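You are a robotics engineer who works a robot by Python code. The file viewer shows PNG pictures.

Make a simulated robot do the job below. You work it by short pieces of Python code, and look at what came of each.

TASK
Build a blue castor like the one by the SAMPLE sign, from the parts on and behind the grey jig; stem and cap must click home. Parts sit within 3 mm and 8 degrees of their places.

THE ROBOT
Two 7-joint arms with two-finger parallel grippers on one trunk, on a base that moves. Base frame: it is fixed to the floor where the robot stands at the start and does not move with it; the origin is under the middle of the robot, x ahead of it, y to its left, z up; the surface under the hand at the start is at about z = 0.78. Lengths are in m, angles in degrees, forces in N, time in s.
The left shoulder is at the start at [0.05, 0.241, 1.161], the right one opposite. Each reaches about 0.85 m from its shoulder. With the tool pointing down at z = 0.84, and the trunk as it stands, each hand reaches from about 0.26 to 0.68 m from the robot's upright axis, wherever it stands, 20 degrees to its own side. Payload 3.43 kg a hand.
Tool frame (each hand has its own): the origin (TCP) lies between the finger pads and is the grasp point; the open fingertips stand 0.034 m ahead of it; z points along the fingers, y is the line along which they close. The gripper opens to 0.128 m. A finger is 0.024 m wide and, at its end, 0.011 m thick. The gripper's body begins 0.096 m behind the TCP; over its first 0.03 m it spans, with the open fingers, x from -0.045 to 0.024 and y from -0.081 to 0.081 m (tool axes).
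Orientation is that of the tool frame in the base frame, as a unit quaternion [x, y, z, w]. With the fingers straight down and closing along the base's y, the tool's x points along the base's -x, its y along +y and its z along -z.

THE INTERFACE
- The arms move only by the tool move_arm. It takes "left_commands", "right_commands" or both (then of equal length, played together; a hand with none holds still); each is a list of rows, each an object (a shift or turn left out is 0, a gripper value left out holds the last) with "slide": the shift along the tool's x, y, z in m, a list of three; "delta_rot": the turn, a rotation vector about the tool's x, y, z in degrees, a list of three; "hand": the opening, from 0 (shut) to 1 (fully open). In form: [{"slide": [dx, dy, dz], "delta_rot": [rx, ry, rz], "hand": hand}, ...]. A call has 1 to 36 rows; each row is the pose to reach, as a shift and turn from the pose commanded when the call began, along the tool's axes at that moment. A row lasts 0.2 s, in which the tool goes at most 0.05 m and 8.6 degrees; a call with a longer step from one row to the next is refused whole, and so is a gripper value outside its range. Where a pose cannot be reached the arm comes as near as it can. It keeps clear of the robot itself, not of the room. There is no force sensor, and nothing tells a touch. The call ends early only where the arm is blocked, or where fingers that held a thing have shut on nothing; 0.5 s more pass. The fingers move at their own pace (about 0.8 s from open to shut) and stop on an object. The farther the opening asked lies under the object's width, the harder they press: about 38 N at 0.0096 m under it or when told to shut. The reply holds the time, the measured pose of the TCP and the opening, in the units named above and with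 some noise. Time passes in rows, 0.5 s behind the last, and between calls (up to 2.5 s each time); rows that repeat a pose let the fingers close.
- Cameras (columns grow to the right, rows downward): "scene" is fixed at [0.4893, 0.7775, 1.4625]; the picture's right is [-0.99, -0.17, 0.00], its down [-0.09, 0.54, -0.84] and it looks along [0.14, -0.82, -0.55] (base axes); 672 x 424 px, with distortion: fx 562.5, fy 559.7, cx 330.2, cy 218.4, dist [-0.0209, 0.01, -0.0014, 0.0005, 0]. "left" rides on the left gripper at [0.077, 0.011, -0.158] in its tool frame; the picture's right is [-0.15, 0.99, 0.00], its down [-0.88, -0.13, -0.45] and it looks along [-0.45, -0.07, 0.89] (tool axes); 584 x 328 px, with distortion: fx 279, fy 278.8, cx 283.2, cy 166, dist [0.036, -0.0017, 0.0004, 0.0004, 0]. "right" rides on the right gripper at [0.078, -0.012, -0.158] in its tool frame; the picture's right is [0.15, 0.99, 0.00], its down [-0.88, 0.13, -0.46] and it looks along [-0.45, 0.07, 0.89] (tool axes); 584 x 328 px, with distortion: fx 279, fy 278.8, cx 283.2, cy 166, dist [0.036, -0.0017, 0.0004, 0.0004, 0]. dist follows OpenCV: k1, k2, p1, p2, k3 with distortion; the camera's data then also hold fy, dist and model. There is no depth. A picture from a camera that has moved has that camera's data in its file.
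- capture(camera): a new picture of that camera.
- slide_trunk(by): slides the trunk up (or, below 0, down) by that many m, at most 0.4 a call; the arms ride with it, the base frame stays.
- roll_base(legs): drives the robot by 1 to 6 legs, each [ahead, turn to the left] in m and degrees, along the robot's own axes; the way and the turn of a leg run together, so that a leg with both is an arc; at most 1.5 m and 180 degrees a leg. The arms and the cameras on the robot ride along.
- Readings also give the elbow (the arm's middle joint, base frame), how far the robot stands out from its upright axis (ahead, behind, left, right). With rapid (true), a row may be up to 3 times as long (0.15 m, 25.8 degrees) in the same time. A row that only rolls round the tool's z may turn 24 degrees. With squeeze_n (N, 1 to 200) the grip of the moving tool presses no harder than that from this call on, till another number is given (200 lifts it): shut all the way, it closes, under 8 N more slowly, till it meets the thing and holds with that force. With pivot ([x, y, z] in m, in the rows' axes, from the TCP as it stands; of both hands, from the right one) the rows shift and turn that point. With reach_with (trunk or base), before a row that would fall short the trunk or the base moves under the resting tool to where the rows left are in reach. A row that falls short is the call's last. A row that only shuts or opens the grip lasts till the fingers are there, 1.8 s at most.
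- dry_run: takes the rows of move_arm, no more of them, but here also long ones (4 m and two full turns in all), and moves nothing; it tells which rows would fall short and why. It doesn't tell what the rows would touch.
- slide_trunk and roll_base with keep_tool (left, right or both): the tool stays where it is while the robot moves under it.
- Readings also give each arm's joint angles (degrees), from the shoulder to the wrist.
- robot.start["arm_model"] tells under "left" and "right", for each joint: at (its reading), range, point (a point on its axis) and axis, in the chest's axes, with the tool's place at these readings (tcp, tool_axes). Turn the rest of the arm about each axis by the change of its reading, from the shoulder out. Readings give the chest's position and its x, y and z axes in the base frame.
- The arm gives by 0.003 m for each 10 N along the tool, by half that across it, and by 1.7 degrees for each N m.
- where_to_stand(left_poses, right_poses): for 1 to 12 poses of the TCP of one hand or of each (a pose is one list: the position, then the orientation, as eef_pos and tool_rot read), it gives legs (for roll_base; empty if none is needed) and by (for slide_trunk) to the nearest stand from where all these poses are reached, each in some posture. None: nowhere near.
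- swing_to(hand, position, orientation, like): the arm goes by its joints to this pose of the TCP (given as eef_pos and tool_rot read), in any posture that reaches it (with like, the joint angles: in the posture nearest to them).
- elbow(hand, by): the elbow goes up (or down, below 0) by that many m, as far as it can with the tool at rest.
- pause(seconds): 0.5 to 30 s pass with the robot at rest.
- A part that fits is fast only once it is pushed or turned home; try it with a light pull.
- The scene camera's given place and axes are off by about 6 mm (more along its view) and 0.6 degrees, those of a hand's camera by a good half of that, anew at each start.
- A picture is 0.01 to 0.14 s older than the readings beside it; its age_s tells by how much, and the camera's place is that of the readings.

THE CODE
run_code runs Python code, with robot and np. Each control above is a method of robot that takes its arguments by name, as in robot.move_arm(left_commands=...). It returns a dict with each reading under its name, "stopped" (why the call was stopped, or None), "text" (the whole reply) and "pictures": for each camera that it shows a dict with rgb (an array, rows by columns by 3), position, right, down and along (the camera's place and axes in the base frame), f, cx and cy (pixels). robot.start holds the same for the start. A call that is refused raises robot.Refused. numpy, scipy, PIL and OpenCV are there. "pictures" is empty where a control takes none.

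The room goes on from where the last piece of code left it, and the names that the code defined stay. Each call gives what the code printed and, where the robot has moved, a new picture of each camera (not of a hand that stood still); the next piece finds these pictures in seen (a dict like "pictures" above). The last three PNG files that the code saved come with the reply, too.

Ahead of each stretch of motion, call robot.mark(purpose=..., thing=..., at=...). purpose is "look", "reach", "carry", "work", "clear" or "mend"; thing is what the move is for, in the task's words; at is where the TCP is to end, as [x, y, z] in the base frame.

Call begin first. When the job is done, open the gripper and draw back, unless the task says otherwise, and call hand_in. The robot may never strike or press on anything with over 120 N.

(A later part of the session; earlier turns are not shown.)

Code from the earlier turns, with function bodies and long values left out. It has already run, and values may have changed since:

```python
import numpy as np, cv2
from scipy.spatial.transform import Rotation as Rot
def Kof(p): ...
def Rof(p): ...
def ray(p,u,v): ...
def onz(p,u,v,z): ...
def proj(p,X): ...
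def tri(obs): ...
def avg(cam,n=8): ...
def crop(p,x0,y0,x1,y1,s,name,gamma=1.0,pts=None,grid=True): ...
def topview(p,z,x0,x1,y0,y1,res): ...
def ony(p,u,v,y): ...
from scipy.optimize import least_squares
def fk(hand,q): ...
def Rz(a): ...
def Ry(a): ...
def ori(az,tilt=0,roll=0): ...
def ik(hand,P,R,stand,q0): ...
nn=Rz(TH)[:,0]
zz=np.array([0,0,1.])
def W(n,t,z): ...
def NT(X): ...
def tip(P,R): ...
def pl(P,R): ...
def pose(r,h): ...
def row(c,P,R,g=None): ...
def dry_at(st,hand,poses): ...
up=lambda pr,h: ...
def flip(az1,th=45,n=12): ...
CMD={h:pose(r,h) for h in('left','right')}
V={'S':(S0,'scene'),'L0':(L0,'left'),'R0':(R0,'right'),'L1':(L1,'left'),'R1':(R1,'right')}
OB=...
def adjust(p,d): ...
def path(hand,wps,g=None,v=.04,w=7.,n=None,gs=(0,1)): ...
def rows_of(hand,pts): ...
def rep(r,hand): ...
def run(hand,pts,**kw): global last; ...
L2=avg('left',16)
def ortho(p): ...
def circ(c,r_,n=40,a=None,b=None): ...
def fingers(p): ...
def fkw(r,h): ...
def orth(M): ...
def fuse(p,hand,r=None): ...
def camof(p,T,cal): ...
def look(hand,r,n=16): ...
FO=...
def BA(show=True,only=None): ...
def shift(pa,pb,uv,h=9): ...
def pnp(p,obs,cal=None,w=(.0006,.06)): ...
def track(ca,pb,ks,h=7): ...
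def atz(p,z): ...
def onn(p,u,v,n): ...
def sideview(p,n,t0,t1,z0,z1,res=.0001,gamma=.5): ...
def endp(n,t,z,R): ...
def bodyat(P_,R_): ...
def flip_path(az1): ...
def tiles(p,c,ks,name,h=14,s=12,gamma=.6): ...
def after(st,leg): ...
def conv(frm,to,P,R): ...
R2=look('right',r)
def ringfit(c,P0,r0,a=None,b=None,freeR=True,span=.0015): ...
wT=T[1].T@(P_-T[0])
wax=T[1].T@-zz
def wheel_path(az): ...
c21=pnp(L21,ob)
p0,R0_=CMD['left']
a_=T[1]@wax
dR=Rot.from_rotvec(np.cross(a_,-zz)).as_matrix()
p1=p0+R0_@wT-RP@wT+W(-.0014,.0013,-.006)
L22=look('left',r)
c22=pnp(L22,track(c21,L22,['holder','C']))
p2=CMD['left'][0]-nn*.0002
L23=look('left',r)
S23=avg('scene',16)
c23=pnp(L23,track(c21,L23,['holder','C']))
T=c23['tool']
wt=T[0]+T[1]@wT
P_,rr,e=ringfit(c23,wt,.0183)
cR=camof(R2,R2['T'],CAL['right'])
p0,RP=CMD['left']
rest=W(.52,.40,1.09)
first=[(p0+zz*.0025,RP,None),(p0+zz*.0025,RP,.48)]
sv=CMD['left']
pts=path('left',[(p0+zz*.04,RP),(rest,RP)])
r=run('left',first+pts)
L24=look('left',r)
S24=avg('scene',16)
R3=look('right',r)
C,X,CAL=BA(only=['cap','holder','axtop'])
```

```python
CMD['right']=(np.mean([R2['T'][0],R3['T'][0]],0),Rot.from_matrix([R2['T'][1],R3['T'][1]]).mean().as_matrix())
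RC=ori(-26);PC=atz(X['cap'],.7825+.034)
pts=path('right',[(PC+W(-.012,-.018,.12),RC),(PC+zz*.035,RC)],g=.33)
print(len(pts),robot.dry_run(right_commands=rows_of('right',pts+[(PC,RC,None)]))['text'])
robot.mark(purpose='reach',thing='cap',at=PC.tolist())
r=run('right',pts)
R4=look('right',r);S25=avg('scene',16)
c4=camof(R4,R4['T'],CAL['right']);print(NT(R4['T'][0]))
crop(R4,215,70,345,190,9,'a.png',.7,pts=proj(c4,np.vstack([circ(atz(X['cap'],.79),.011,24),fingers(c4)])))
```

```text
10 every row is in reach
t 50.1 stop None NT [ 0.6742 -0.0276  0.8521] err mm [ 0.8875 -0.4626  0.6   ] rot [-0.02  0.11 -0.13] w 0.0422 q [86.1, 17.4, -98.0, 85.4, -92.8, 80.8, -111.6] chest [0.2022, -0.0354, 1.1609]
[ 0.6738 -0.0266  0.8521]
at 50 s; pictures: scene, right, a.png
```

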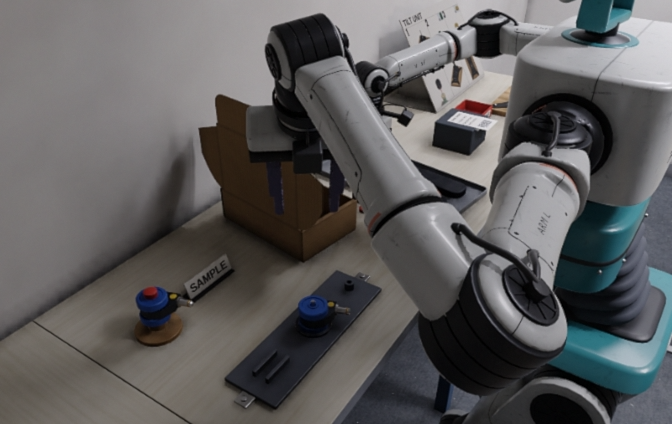

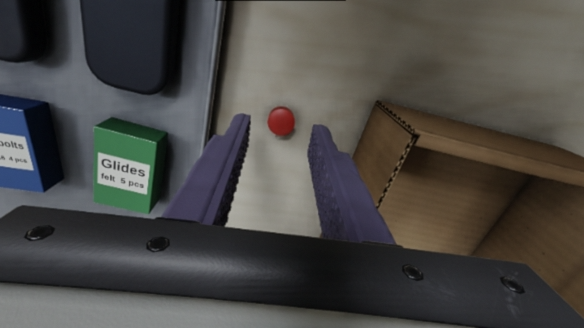

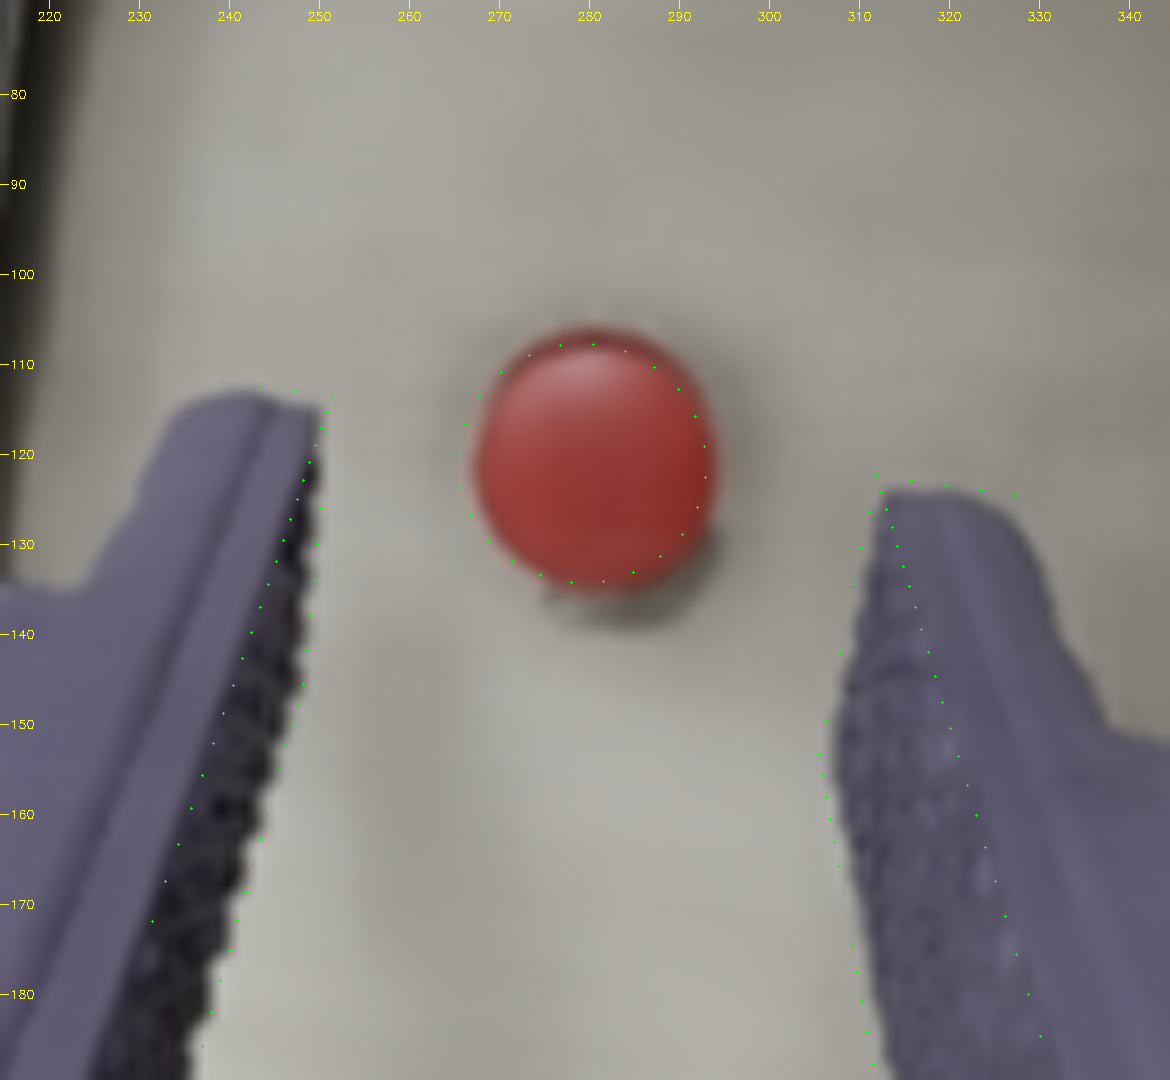

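```python
def redmask(p,uv,h):
    x,y=int(uv[0]),int(uv[1]);a=p['rgbf'][y-h:y+h+1,x-h:x+h+1]
    s=8;a=cv2.resize(a.astype(np.float32),None,fx=s,fy=s,interpolation=cv2.INTER_CUBIC);d=a[...,0]-a[...,1]
    bg=np.median(np.r_[d[0],d[-1],d[:,0],d[:,-1]]);loc=cv2.dilate(d,cv2.getStructuringElement(cv2.MORPH_ELLIPSE,(33,33)))
    m=((d>(loc+bg)/2)&(d>bg+15)).astype(np.uint8);cs=max(cv2.findContours(m,cv2.RETR_EXTERNAL,cv2.CHAIN_APPROX_NONE)[0],key=cv2.contourArea)
    c=(cs[:,0,:]+.5)/s-.5+[x-h,y-h];M=cv2.moments(c.astype(np.float32));return c,(M['m10']/M['m00'],M['m01']/M['m00'])
V['R4']=(R4,'right');OB['R4']=dict(cap=(280.8,120.8))
CT={}
for v,h in dict(S=9,R0=11,R1=11,R2=11,R3=11,L2=17,R4=21).items():
    CT[v],cen=redmask(V[v][0],OB[v]['cap'],h);OB[v]['cap']=cen+(.25,);print(v,np.round(cen,2))
FO['right']+=[((1,-1),.0422,(250.3,114.5)),((1,1),.0422,(312.7,123.7))]
C,X,CAL=BA(only=['cap','holder','axtop','C'])
an=np.linspace(0,2*np.pi,24,endpoint=False);DD=np.c_[np.cos(an),np.sin(an)]
def cyl(c,r_,h): return np.vstack([circ(c-zz*h/2,r_,48),circ(c+zz*(h/2-.001),r_,48),circ(c+zz*h/2,r_-.001,48)])
for v in('L2','R4','S'):
    s=least_squares(lambda x:(proj(C[v],cyl(X['cap']+W(x[0],x[1],0)/1000,x[2]/1000,x[3]/1000))@DD.T).max(0)-(CT[v]@DD.T).max(0),[0,0,11,9]);print(v,s.x,s.fun.std())
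```

```text
S [363.7  208.11]
R0 [204.08 167.02]
R1 [259.71 134.19]
R2 [340.09 119.94]
R3 [340.13 119.9 ]
L2 [ 97.03 236.16]
R4 [280.71 120.8 ]
scene [-4.7538 -2.3224 -0.3706] [-0.042  -0.2112 -0.1872]
left [-2.9061  0.287  -2.9717] [-0.2444 -0.1777 -0.1357]
right [2.1459 4.4084 8.7992] [-0.0961  0.1737  0.0069]
fing [-1.2702  0.8231 -0.6496] [ 0.7 -0.4  0.2 -1.   0.3 -0.6  0.2 -0.2  0.3  0.3  0.1  1.1  0.1 -0.3
 -0.5 -0.3  0.3  0.2  0.1 -0.2]
S [ 0. -0.  0. -0. -0.  0.] 
L0 [ 0.1  0.4 -0.   0.3 -0.1  0.3] [0.1914 0.2364 1.1037]
R0 [-0.1 -0.4 -0.2 -0.2  0.1 -0.2] [0.441  0.0074 1.1191]
L1 [ 0.2 -0.2  0.2 -0.2 -0.2  0.1] [0.3486 0.2392 1.1046]
R1 [ 0.3  0.4  0.3  0.1 -0.2  0. ] [ 0.5542 -0.0307  1.1192]
L2 [ 0.5 -1.1  0.3 -0.4 -0.  -0. ] [0.5523 0.2245 0.8922]
L3 [ 2.1 -0.6  1.  -0.  -0.1 -0.3] [0.5552 0.2273 0.8404]
L4 [-0.2 -0.4  0.2 -0.1  0.  -0.1] [0.5556 0.2282 0.8416]
L5 [-1.2  0.8 -0.8  0.2  0.2  0.2] [0.5545 0.4754 0.9083]
L10 [ 0.2 -0.2 -0.5  0.1 -0.1  0.1] [0.5356 0.4555 0.832 ]
L12 [-1.2  2.1 -0.7  0.4  0.3  0.1] [0.5345 0.3263 0.8847]
L16 [ 0.4 -0.2  0.3 -0.1 -0.3 -0.1] [0.7021 0.4181 0.9859]
L17 [ 0.5 -0.3  0.2 -0.1 -0.2 -0.1] [0.7025 0.4173 0.9853]
L18 [-0.5  0.3 -0.   0.   0.1  0. ] [0.8888 0.4722 0.8555]
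R2 [-0.3  0.7 -0.1  0.4  0.2  0.2] [ 0.5986 -0.1415  1.1192]
R3 [ 0.4  0.  -0.   0.  -0.2 -0.3] [ 0.5987 -0.141   1.1188]
R4 [-1.  -1.  -0.2 -0.1  0.1  0. ] [ 0.6735 -0.0272  0.852 ]
C [0.5064 0.1935 0.7871] {'S': (-0.2, -0.3), 'L0': (0.4, 0.0), 'R0': (0.1, -0.1), 'L1': (-0.3, 0.1), 'R1': (0.2, 0.5), 'L2': (-0.0, -0.0), 'L3': (-0.0, -0.1), 'L4': (-0.1, -0.1), 'R2': (-0.1, 0.2), 'R3': (0.1, 0.3)}
axtop [0.5551 0.3423 0.8418] {'S': (0.3, 0.3), 'L1': (-0.1, 0.0), 'R1': (0.4, 0.3), 'L2': (0.1, 0.1), 'L3': (0.2, 0.0), 'L4': (0.2, -0.1), 'L5': (-0.0, -0.4), 'L10': (-0.6, -0.9)}
cap [ 0.6734 -0.0266  0.7866] {'S': (-0.2, 0.1), 'R0': (0.1, -0.0), 'R1': (-0.1, -0.0), 'L2': (0.1, 0.2), 'R2': (0.2, -0.1), 'R3': (0.1, -0.0), 'R4': (-0.1, -0.1)}
holder [0.5552 0.2279 0.8036] {'S': (0.2, 0.1), 'L5': (-0.1, 0.1), 'L12': (-0.1, -0.0), 'R2': (0.0, -0.1), 'R3': (-0.1, 0.1)}
L2 [ 0.1225 -0.0856 10.7412  9.6756] 0.07281577451769229
R4 [ 0.1558  0.1172 10.6526 10.8397] 0.1862920764657825
S [ 0.0723 -0.7477  9.4627  6.9186] 0.2544632004536057
at 50 s; pictures: none, as the robot has not moved
```

```python
T=C['R4']['tool'];dv=atz(X['cap'],.7836)-(T[0]+T[1][:,2]*.034);print(NT(dv))
tgt=CMD['right'][0]+dv
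robot.mark(purpose='reach',thing='cap',at=tgt.tolist())
r=run('right',path('right',[(tgt,RC)],g=.25,v=.016)+[(tgt,RC,0.)])
R5=look('right',r)
c5r=camof(R5,R5['T'],CAL['right']);T=R5['T'];print(NT(T[0]))
cb=onz(c5r,278,135,X['cap'][2])
crop(R5,235,95,325,175,13,'a.png',.7,pts=proj(c5r,np.vstack([circ(atz(X['cap'],.7813),.0107,24),circ(atz(X['cap'],.7908),.0105,24)])))
```

```text
[ 0.      0.0006 -0.0344]
t 52.2 stop None NT [ 0.6717 -0.0266  0.8178] err mm [-1.627  -0.0196  0.7249] rot [ 0.    0.   -0.02] w 0.021 q [82.9, 16.8, -99.8, 83.9, -95.7, 77.5, -111.8] chest [0.2022, -0.0353, 1.1609]
[ 0.6724 -0.0264  0.8182]
at 52 s; pictures: scene, right, a.png
```

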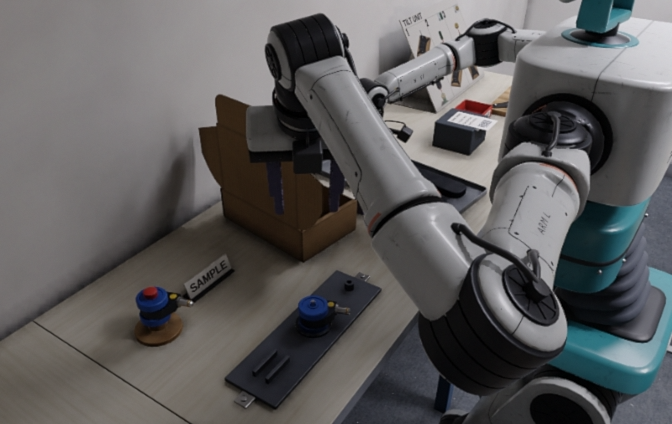

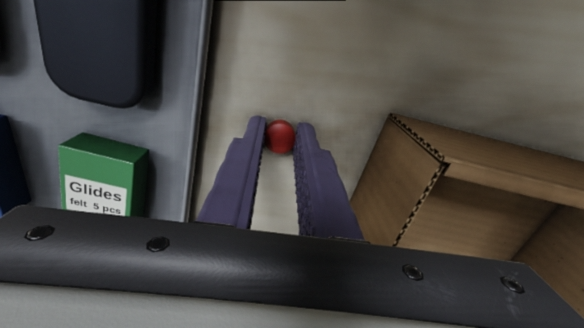

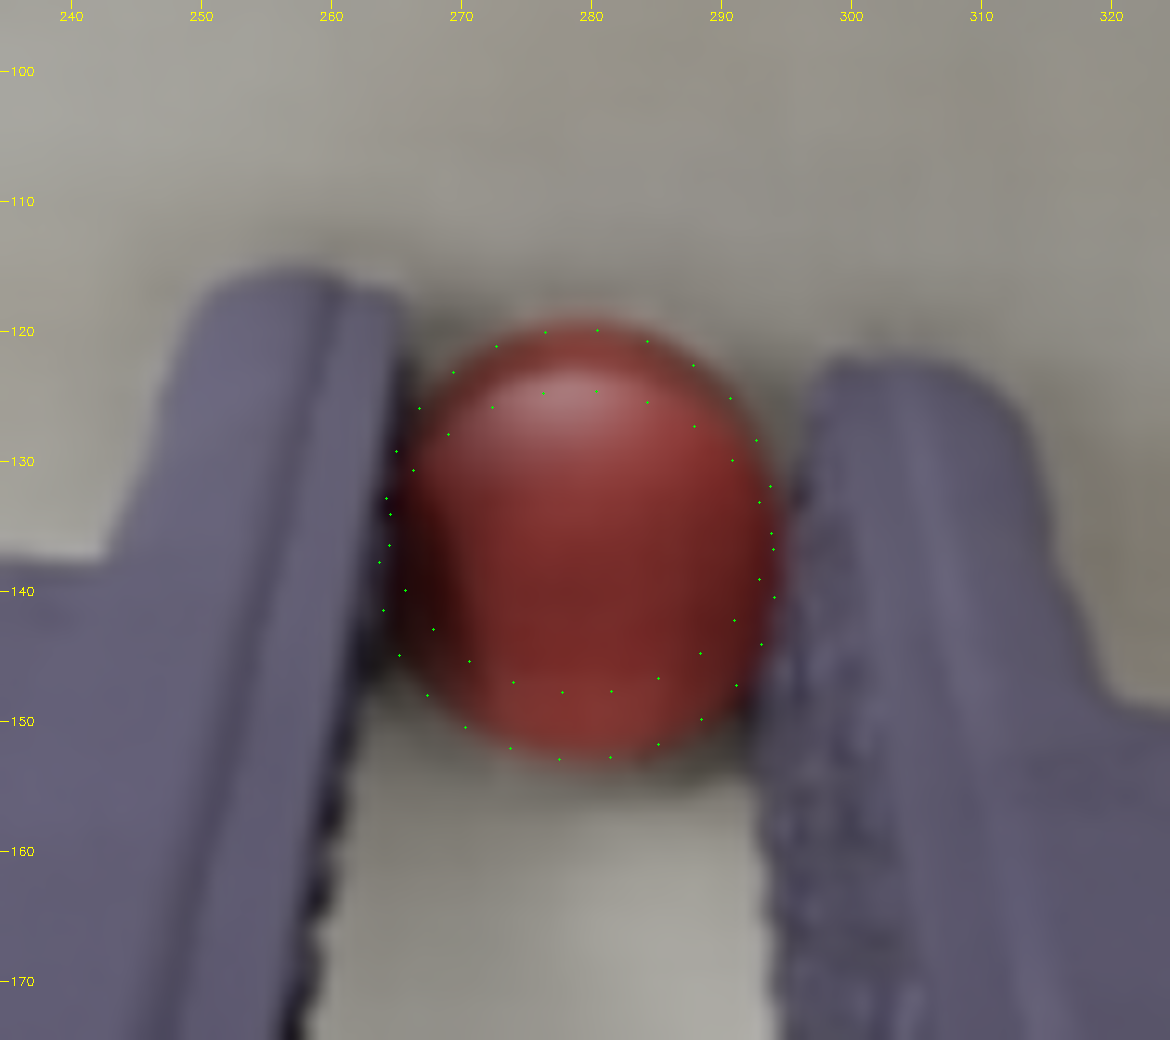

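```python
c24=camof(L24,L24['T'],CAL['left']);st2=(.2022,-.0356,-26.15)
rel=lambda P:Rz(-st2[2])@(P-[st2[0],st2[1],0])
for uv in[(462,100),(478,88),(440,100),(408,180)]: p=rel(onz(c24,*uv,.08));print(uv,p,np.hypot(*p[:2]))
for uv in[(422,75),(432,45)]: p=rel(onz(c24,*uv,.38));print('knee',p,np.hypot(*p[:2]))
print('leg',rel(np.array([.3546,-.3906,0])),rel(onz(C['L1'],175,61,0)),rel(onz(C['S'],447,411,0)))
crop(L24,360,0,584,220,5,'a.png',.6)
for turn in(12,16,20):
    st3=(st2[0],st2[1],st2[2]+turn);q=np.array(r['right_joint angles'])
    seq=[(W(.55,.04,.93),RC)]+[conv(st3,st2,P_,ori(-26+turn)) for P_ in(W(.55,.25,.93),W(.555,.342,.9),W(.555,.342,.855))]
    for P_,R_ in seq:
        q,e,el,wr=ik('right',P_,R_,list(st2)+[1.16],q)
    print(turn,q.round(),round(e,1),'elbow',NT(Rz(st3[2])@el+[st3[0],st3[1],1.16]),robot.dry_run(right_commands=[row(CMD['right'],*s) for s in seq])['text'])
cR3=C['R3']
for uv in[(300,232),(293,130),(323,190)]:
    print(uv,NT(onn(C['S'],*uv,.67)))
```

```text
(462, 100) [-0.1201 -0.1735  0.08  ] 0.21096509149829426
(478, 88) [-0.1432 -0.2437  0.08  ] 0.2826221803901542
(440, 100) [-0.0494 -0.1288  0.08  ] 0.1379917043340493
(408, 180) [-0.1312  0.2073  0.08  ] 0.2453011483640231
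knee [ 0.1256 -0.0386  0.38  ] 0.1313771433907678
knee [ 0.1522 -0.1255  0.38  ] 0.1973206295813099
leg [ 0.2933 -0.2515  0.    ] [ 0.2741 -0.2557  0.    ] [ 0.2762 -0.2636  0.    ]
12 [  78.  -23.  -90.   58. -102.   81.  -99.] 27.2 elbow [ 0.5335 -0.0038  1.1033] right hand would fall short: row 3, 4 (row 3: the arm would meet the robot's body; short by 0.073 m and 0.0 degrees; no clear posture reaches the last pose from here; it does with the tool turned by [27.0, -13.0, 0.0] degrees about the base axes; with reach_with the robot looks for a place from which the rows are in reach)
16 [  79.  -23.  -90.   54. -101.   84. -103.] 13.3 elbow [0.5369 0.0197 1.1071] right hand would fall short: row 3, 4 (row 3: the arm would meet the robot's body; short by 0.047 m and 0.0 degrees; no clear posture reaches the last pose from here; it does with the tool turned by [13.0, -7.0, 0.0] degrees about the base axes; with reach_with the robot looks for a place from which the rows are in reach)
20 [  84.  -23.  -98.   51.  -91.   83. -106.] 0.0 elbow [0.5415 0.0442 1.1303] right hand would fall short: row 3, 4 (row 3: the arm would meet the robot's body; short by 0.02 m and 0.0 degrees; no clear posture reaches the last pose from here; it does with the tool turned by [13.0, -7.0, 0.0] degrees about the base axes; with reach_with the robot looks for a place from which the rows are in reach)
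(300, 232) [0.67   0.2181 0.8645]
(293, 130) [0.67   0.2274 1.0759]
(323, 190) [0.67   0.1405 0.9177]
at 52 s; pictures: scene, a.png
```

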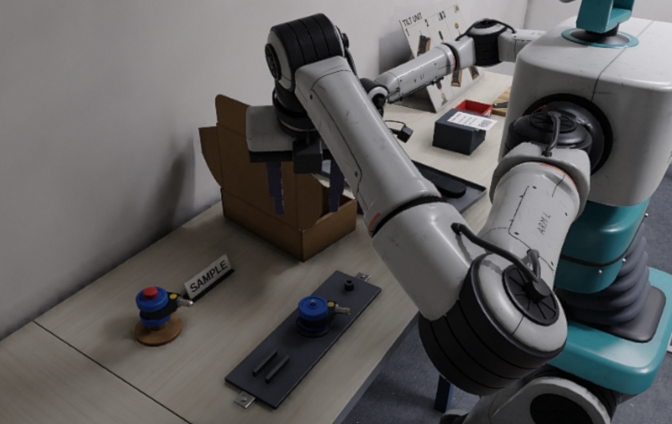

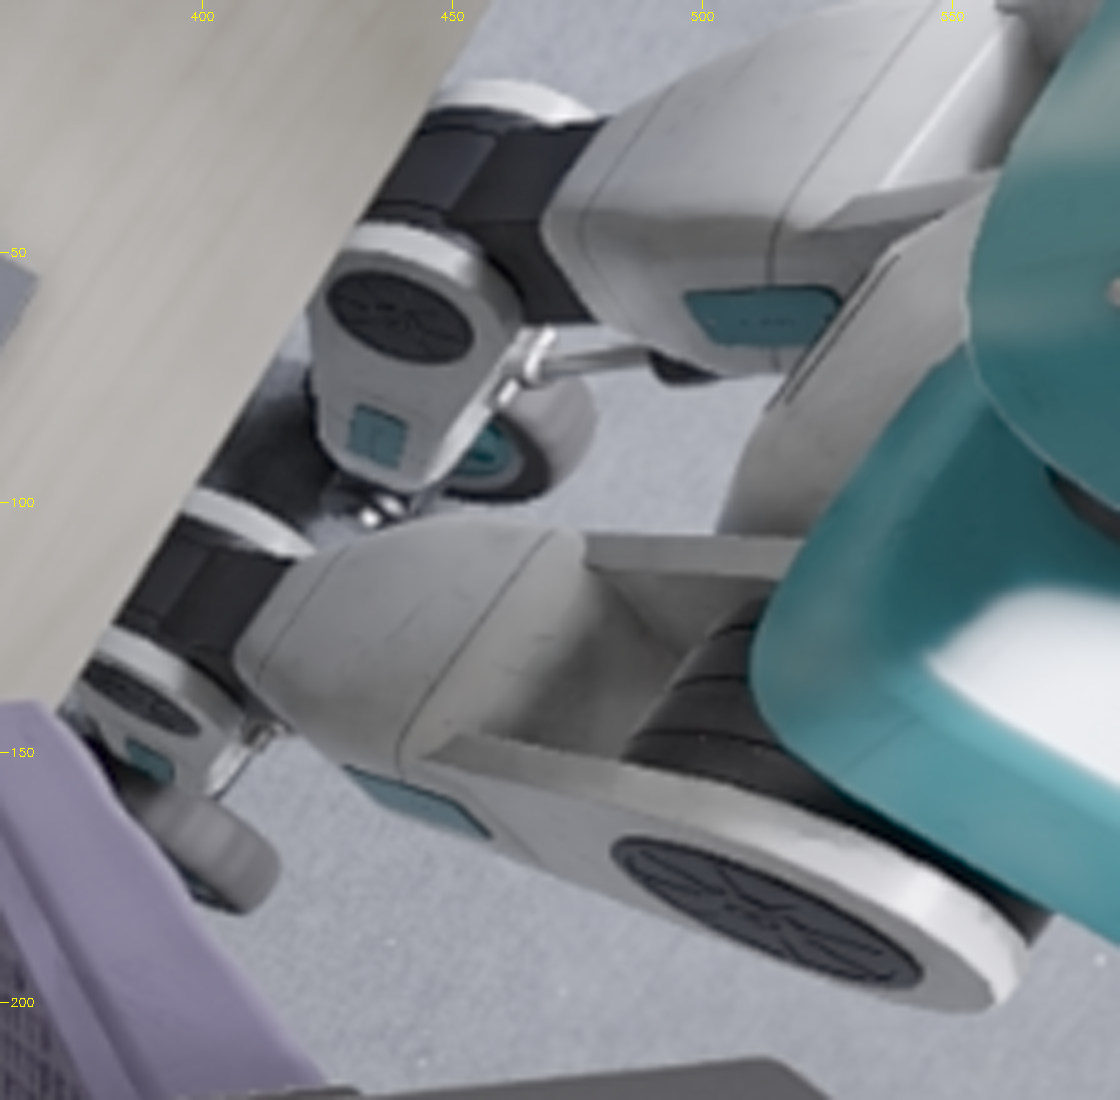

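```python
crop(S24,470,230,672,424,5,'a.png',.6)
for a,b in[((546,132),(533,331)),((510,131),(527,357))]:
    P_,res=tri([(c24,*a),(C['S'],*b)]);print(rel(P_),res)
for z in(.72,.76,.80): print(z,rel(onz(c24,510,131,z)),rel(onz(c24,545,75,z)),rel(onz(c24,584,165,z)),rel(onz(C['S'],548,287,z)))
for z in(.5,.6): print('thigh',z,rel(onz(c24,445,151,z)),rel(onz(c24,477,110,z)))
for turn in(24,27,30):
    st3=(st2[0],st2[1],st2[2]+turn);q=np.array(r['right_joint angles'])
    seq=[(W(.55,.02,.93),RC)]+[conv(st3,st2,P_,ori(-26+turn)) for P_ in(W(.55,.25,.93),W(.555,.342,.9),W(.555,.342,.85),W(.555,.362,.87))]
    for P_,R_ in seq[:-1]:
        q,e,el,wr=ik('right',P_,R_,list(st2)+[1.16],q)
    print(turn,q.round(),round(e,1),'elbow',NT(Rz(st3[2])@el+[st3[0],st3[1],1.16]),robot.dry_run(right_commands=[row(CMD['right'],*s) for s in seq])['text'])
```

```text
[0.0236 0.1431 0.8254] [array([-4.81,  1.14]), array([ 2.56, -1.94])]
[0.0244 0.1339 0.7547] [array([-1.96,  0.47]), array([ 1.3 , -0.86])]
0.72 [0.0036 0.1161 0.72  ] [0.014  0.0044 0.72  ] [-0.133   0.1001  0.72  ] [ 0.0646 -0.1083  0.72  ]
0.76 [0.0252 0.134  0.76  ] [0.0348 0.0304 0.76  ] [-0.1015  0.1191  0.76  ] [ 0.056  -0.0564  0.76  ]
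0.8 [0.0467 0.1518 0.8   ] [0.0556 0.0563 0.8   ] [-0.07    0.1381  0.8   ] [ 0.0474 -0.0045  0.8   ]
thigh 0.5 [-0.0131  0.1463  0.5   ] [-0.0175  0.0167  0.5   ]
thigh 0.6 [0.0275 0.1742 0.6   ] [0.0237 0.0615 0.6   ]
24 [  85.  -17.  -98.   57.  -91.   82. -106.] 0.0 elbow [0.5639 0.0447 1.1304] right hand would fall short: row 5 (row 5: the arm would meet the robot's body; short by 0.024 m and 0.0 degrees; no clear posture reaches the last pose from here; it does with the base 0.1 m ahead and 0.0 to the left; it does with the tool turned by [13.0, -7.0, 0.0] degrees about the base axes; with reach_with the robot looks for a place from which the rows are in reach)
27 [  85.  -12.  -98.   62.  -91.   81. -105.] 0.0 elbow [0.58   0.0458 1.1314] every row is in reach
30 [  85.   -8.  -98.   66.  -91.   81. -105.] 0.0 elbow [0.5953 0.0476 1.1323] every row is in reach
at 52 s; pictures: scene, a.png
```

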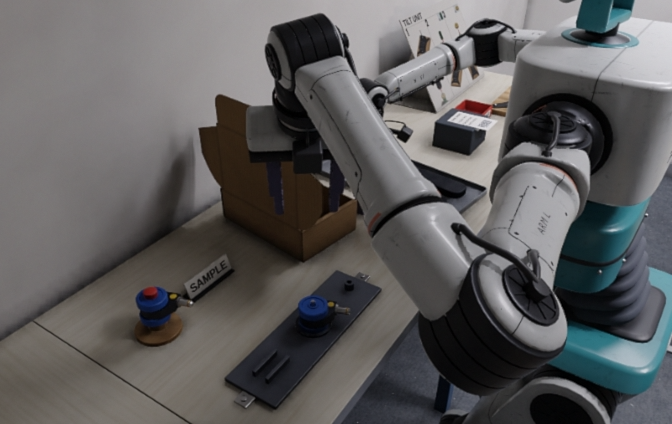

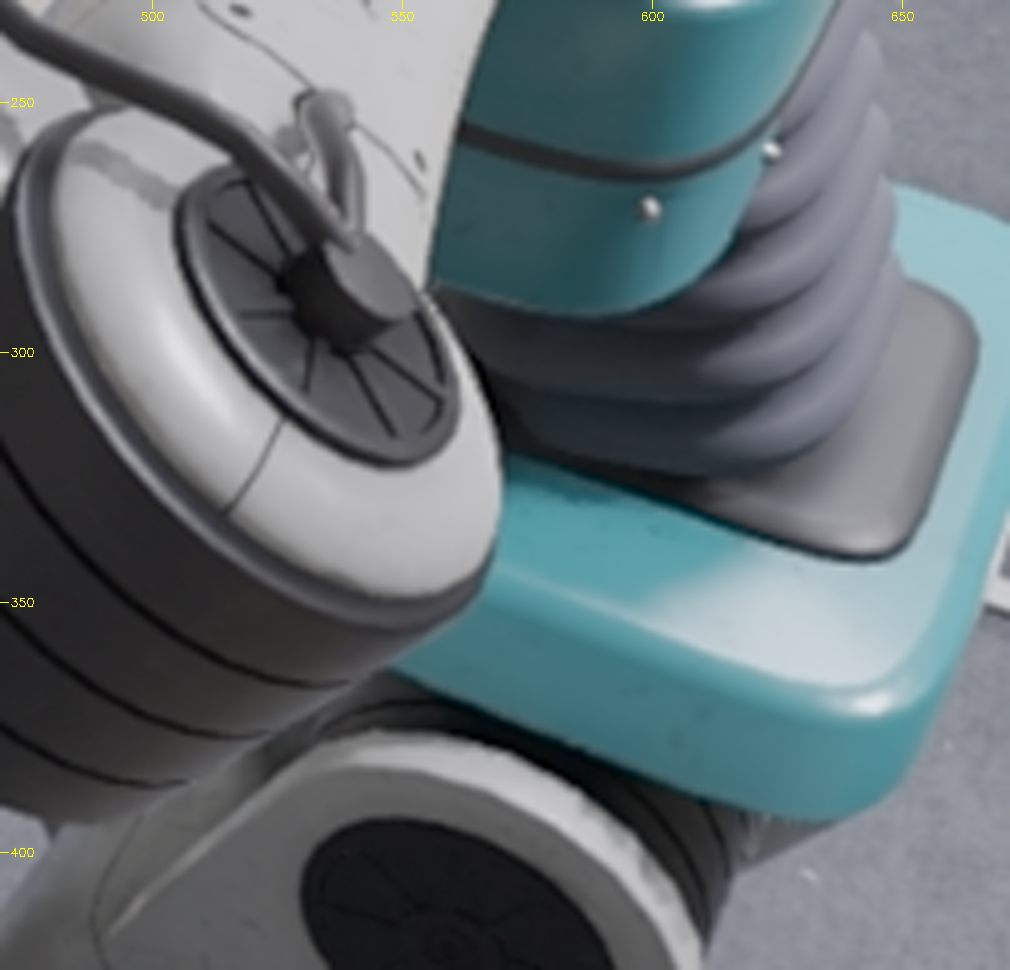

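```python
p0=CMD['right'][0]
robot.mark(purpose='carry',thing='cap',at=atz(X['axtop'],.871).tolist())
r=run('right',path('right',[(p0+zz*.035,RC),(W(.62,-.018,.905),RC),(W(.55,0,.92),RC)]))
R6=look('right',r);print(shift(R5,R6,(279.3,136.1),13))
rb=r
r=robot.roll_base(legs=[[0,28]]);print(r['text'])
H=np.array(r['chest axes']).T@np.array(rb['chest axes']);a=np.degrees(np.arctan2(H[1,0],H[0,0]));H=Rz(a)
for h in CMD: CMD[h]=(H@(CMD[h][0]-rb['chest position'])+r['chest position'],H@CMD[h][1]);rep(r,h)
R7=look('right',r);S26=avg('scene',16);L26=look('left',r)
c7r=camof(R7,R7['T'],CAL['right'])
X['w2']=atz(X['axtop'],.8335)
tiles(R7,c7r,['C','D','holder','scr'],'a.png',s=10)
crop(R7,420,110,584,260,7,'b.png',.6,pts=proj(c7r,np.vstack([circ(X['w2'],.0183,24),circ(X['axtop'],.003,12)])))
```

```text
t 54.0 stop None NT [0.549  0.0009 0.9201] err mm [-1.0187  0.8543  0.1   ] rot [ 0.02 -0.11 -0.02] w 0.021 q [93.9, 19.6, -94.6, 113.1, -88.0, 85.6, -86.9] chest [0.2003, -0.0357, 1.1604]
(np.float64(275.401768414001), np.float64(128.20632653952566))
time: 55.9
left_eef_pos: [0.4901, 0.3439, 1.0906]
left_tool_rot: [0.896, -0.389, 0.198, 0.088]
left_gripper_width: 0.0614
left_joint angles: [90.6, 104.7, -58.9, 126.0, -60.4, 92.1, -20.8]
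left_elbow: [0.1722, 0.5086, 1.1687]
right_eef_pos: [0.5541, -0.0503, 0.9203]
right_tool_rot: [-0.019, 1.0, 0.0, 0.0]
right_gripper_width: 0.021
right_joint angles: [93.8, 19.6, -94.6, 112.9, -88.0, 85.6, -87.1]
right_elbow: [0.5601, -0.3508, 1.1781]
trunk travel left (down, up): [-0.331, 0.07]
robot x, y, heading: [0.2031, -0.0368, 1.8]
stands out: [0.406, 0.28, 0.608, 0.38]
chest position: [0.2005, -0.0359, 1.1604]
chest axes: [[0.9993, 0.0364, -0.0001], [-0.0364, 0.9993, 0.0002], [0.0001, -0.0001, 1.0]]
t 55.9 stop None NT [0.3159 0.5086 1.0906] err mm [ 1.6481 -1.3889  0.6   ] rot [ 0.12 -0.3  -0.24] w 0.0614 q [90.6, 104.7, -58.9, 126.0, -60.4, 92.1, -20.8] chest [0.2005, -0.0359, 1.1604]
t 55.9 stop None NT [0.5294 0.1711 0.9203] err mm [-0.6021 -0.7313  0.3   ] rot [ 0.    0.   -0.08] w 0.021 q [93.8, 19.6, -94.6, 112.9, -88.0, 85.6, -87.1] chest [0.2005, -0.0359, 1.1604]
C [310.51  92.46]
D [259.83 164.45]
holder [310.6  153.05]
scr [273.75 123.99]
at 56 s; pictures: scene, right, left, a.png, b.png
```

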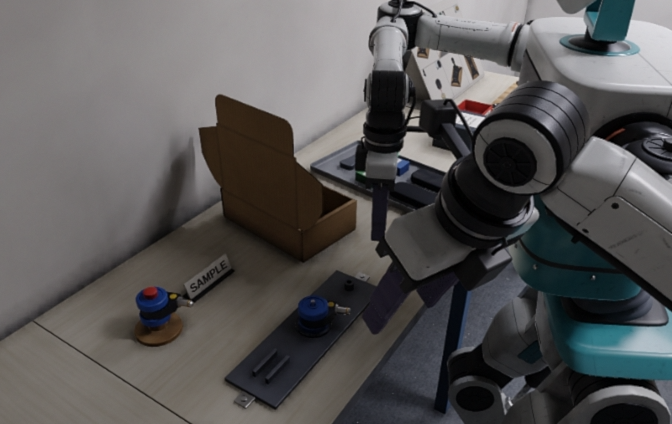

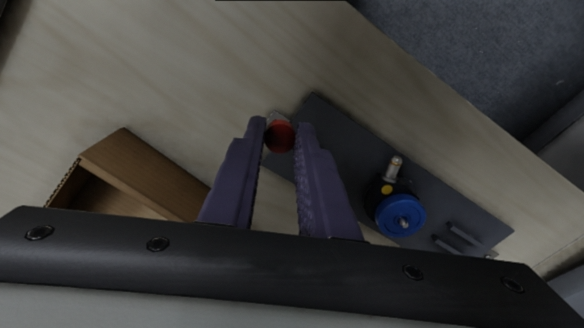

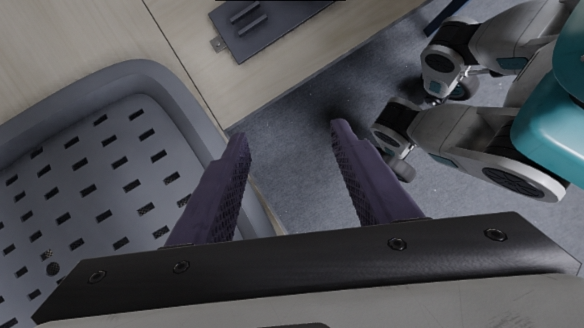

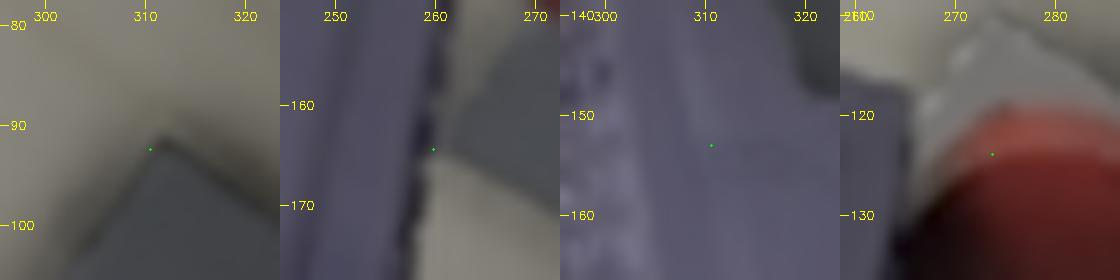

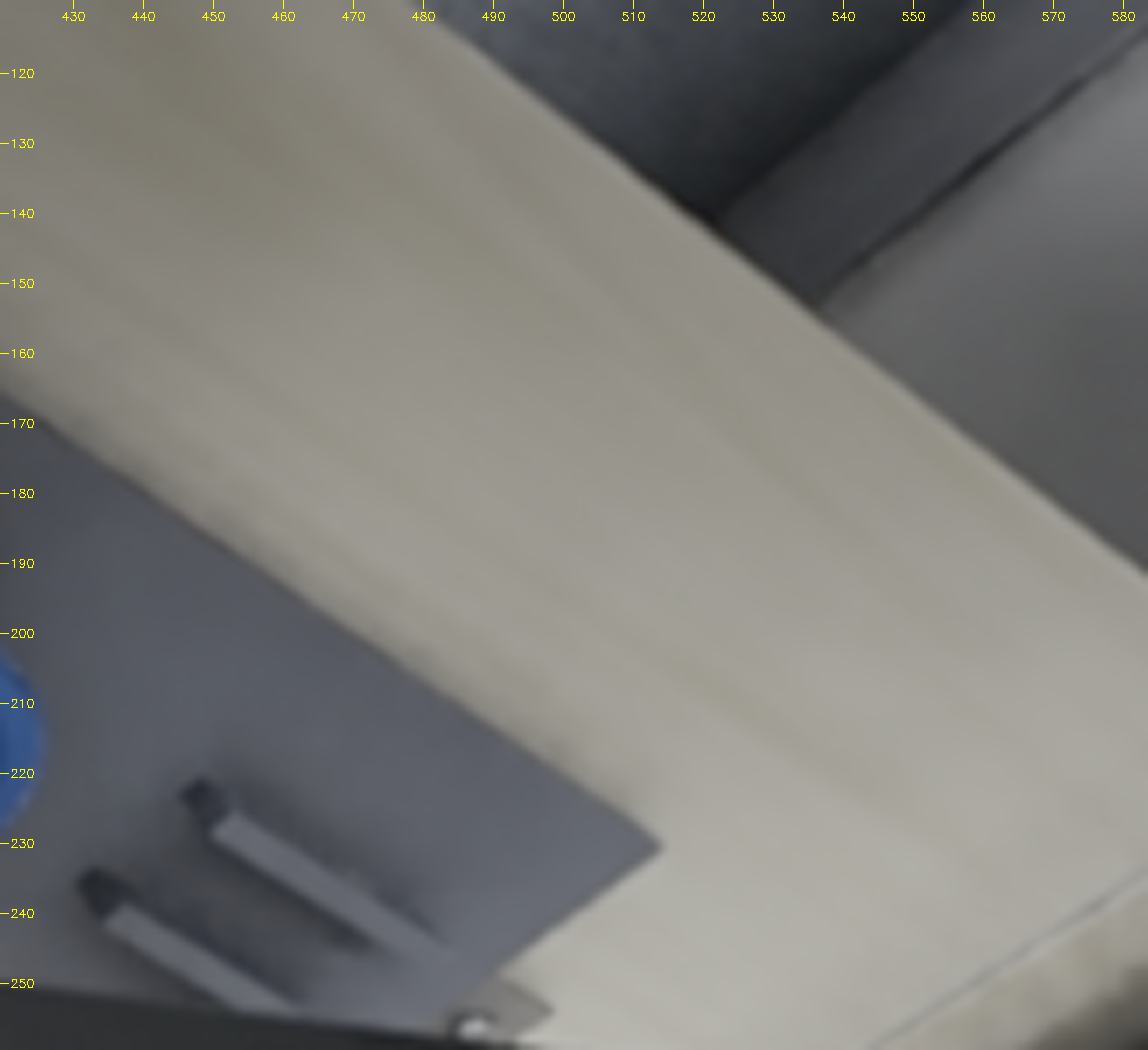

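```python
RC2=CMD['right'][1];tgt=atz(X['axtop'],.8418+.016+.0365)
pts=path('right',[(tgt+W(-.004,-.03,.015),RC2),(tgt,RC2)])
print(len(pts),robot.dry_run(right_commands=rows_of('right',pts+[(atz(tgt,.853),RC2,None)]))['text'])
r=run('right',pts)
R8=look('right',r,24);S27=avg('scene',24)
c8r=camof(R8,R8['T'],CAL['right']);print(NT(R8['T'][0]))
crop(R8,225,50,345,180,8,'a.png',.6,pts=proj(c8r,np.vstack([circ(X['w2'],.0183,36)])))
crop(R7,355,145,435,245,10,'b.png',.6,pts=proj(c7r,np.vstack([circ(X['w2'],.0183,24),circ(X['axtop'],.003,12)])))
tiles(R8,c8r,['A','B','C','D','holder'],'c.png',s=10)
```

```text
7 every row is in reach
t 57.8 stop None NT [0.5554 0.3433 0.8948] err mm [0.3208 1.0665 0.5   ] rot [ 0.    0.   -0.08] w 0.021 q [89.3, -10.2, -95.1, 64.9, -88.4, 85.2, -105.0] chest [0.2003, -0.0358, 1.1604]
[0.5552 0.3438 0.8945]
A [378.18 220.66]
B [444.29 156.53]
C [143.18 -65.6 ]
D [102.23  56.67]
holder [154.92  29.37]
at 58 s; pictures: scene, right, a.png, b.png, c.png
```

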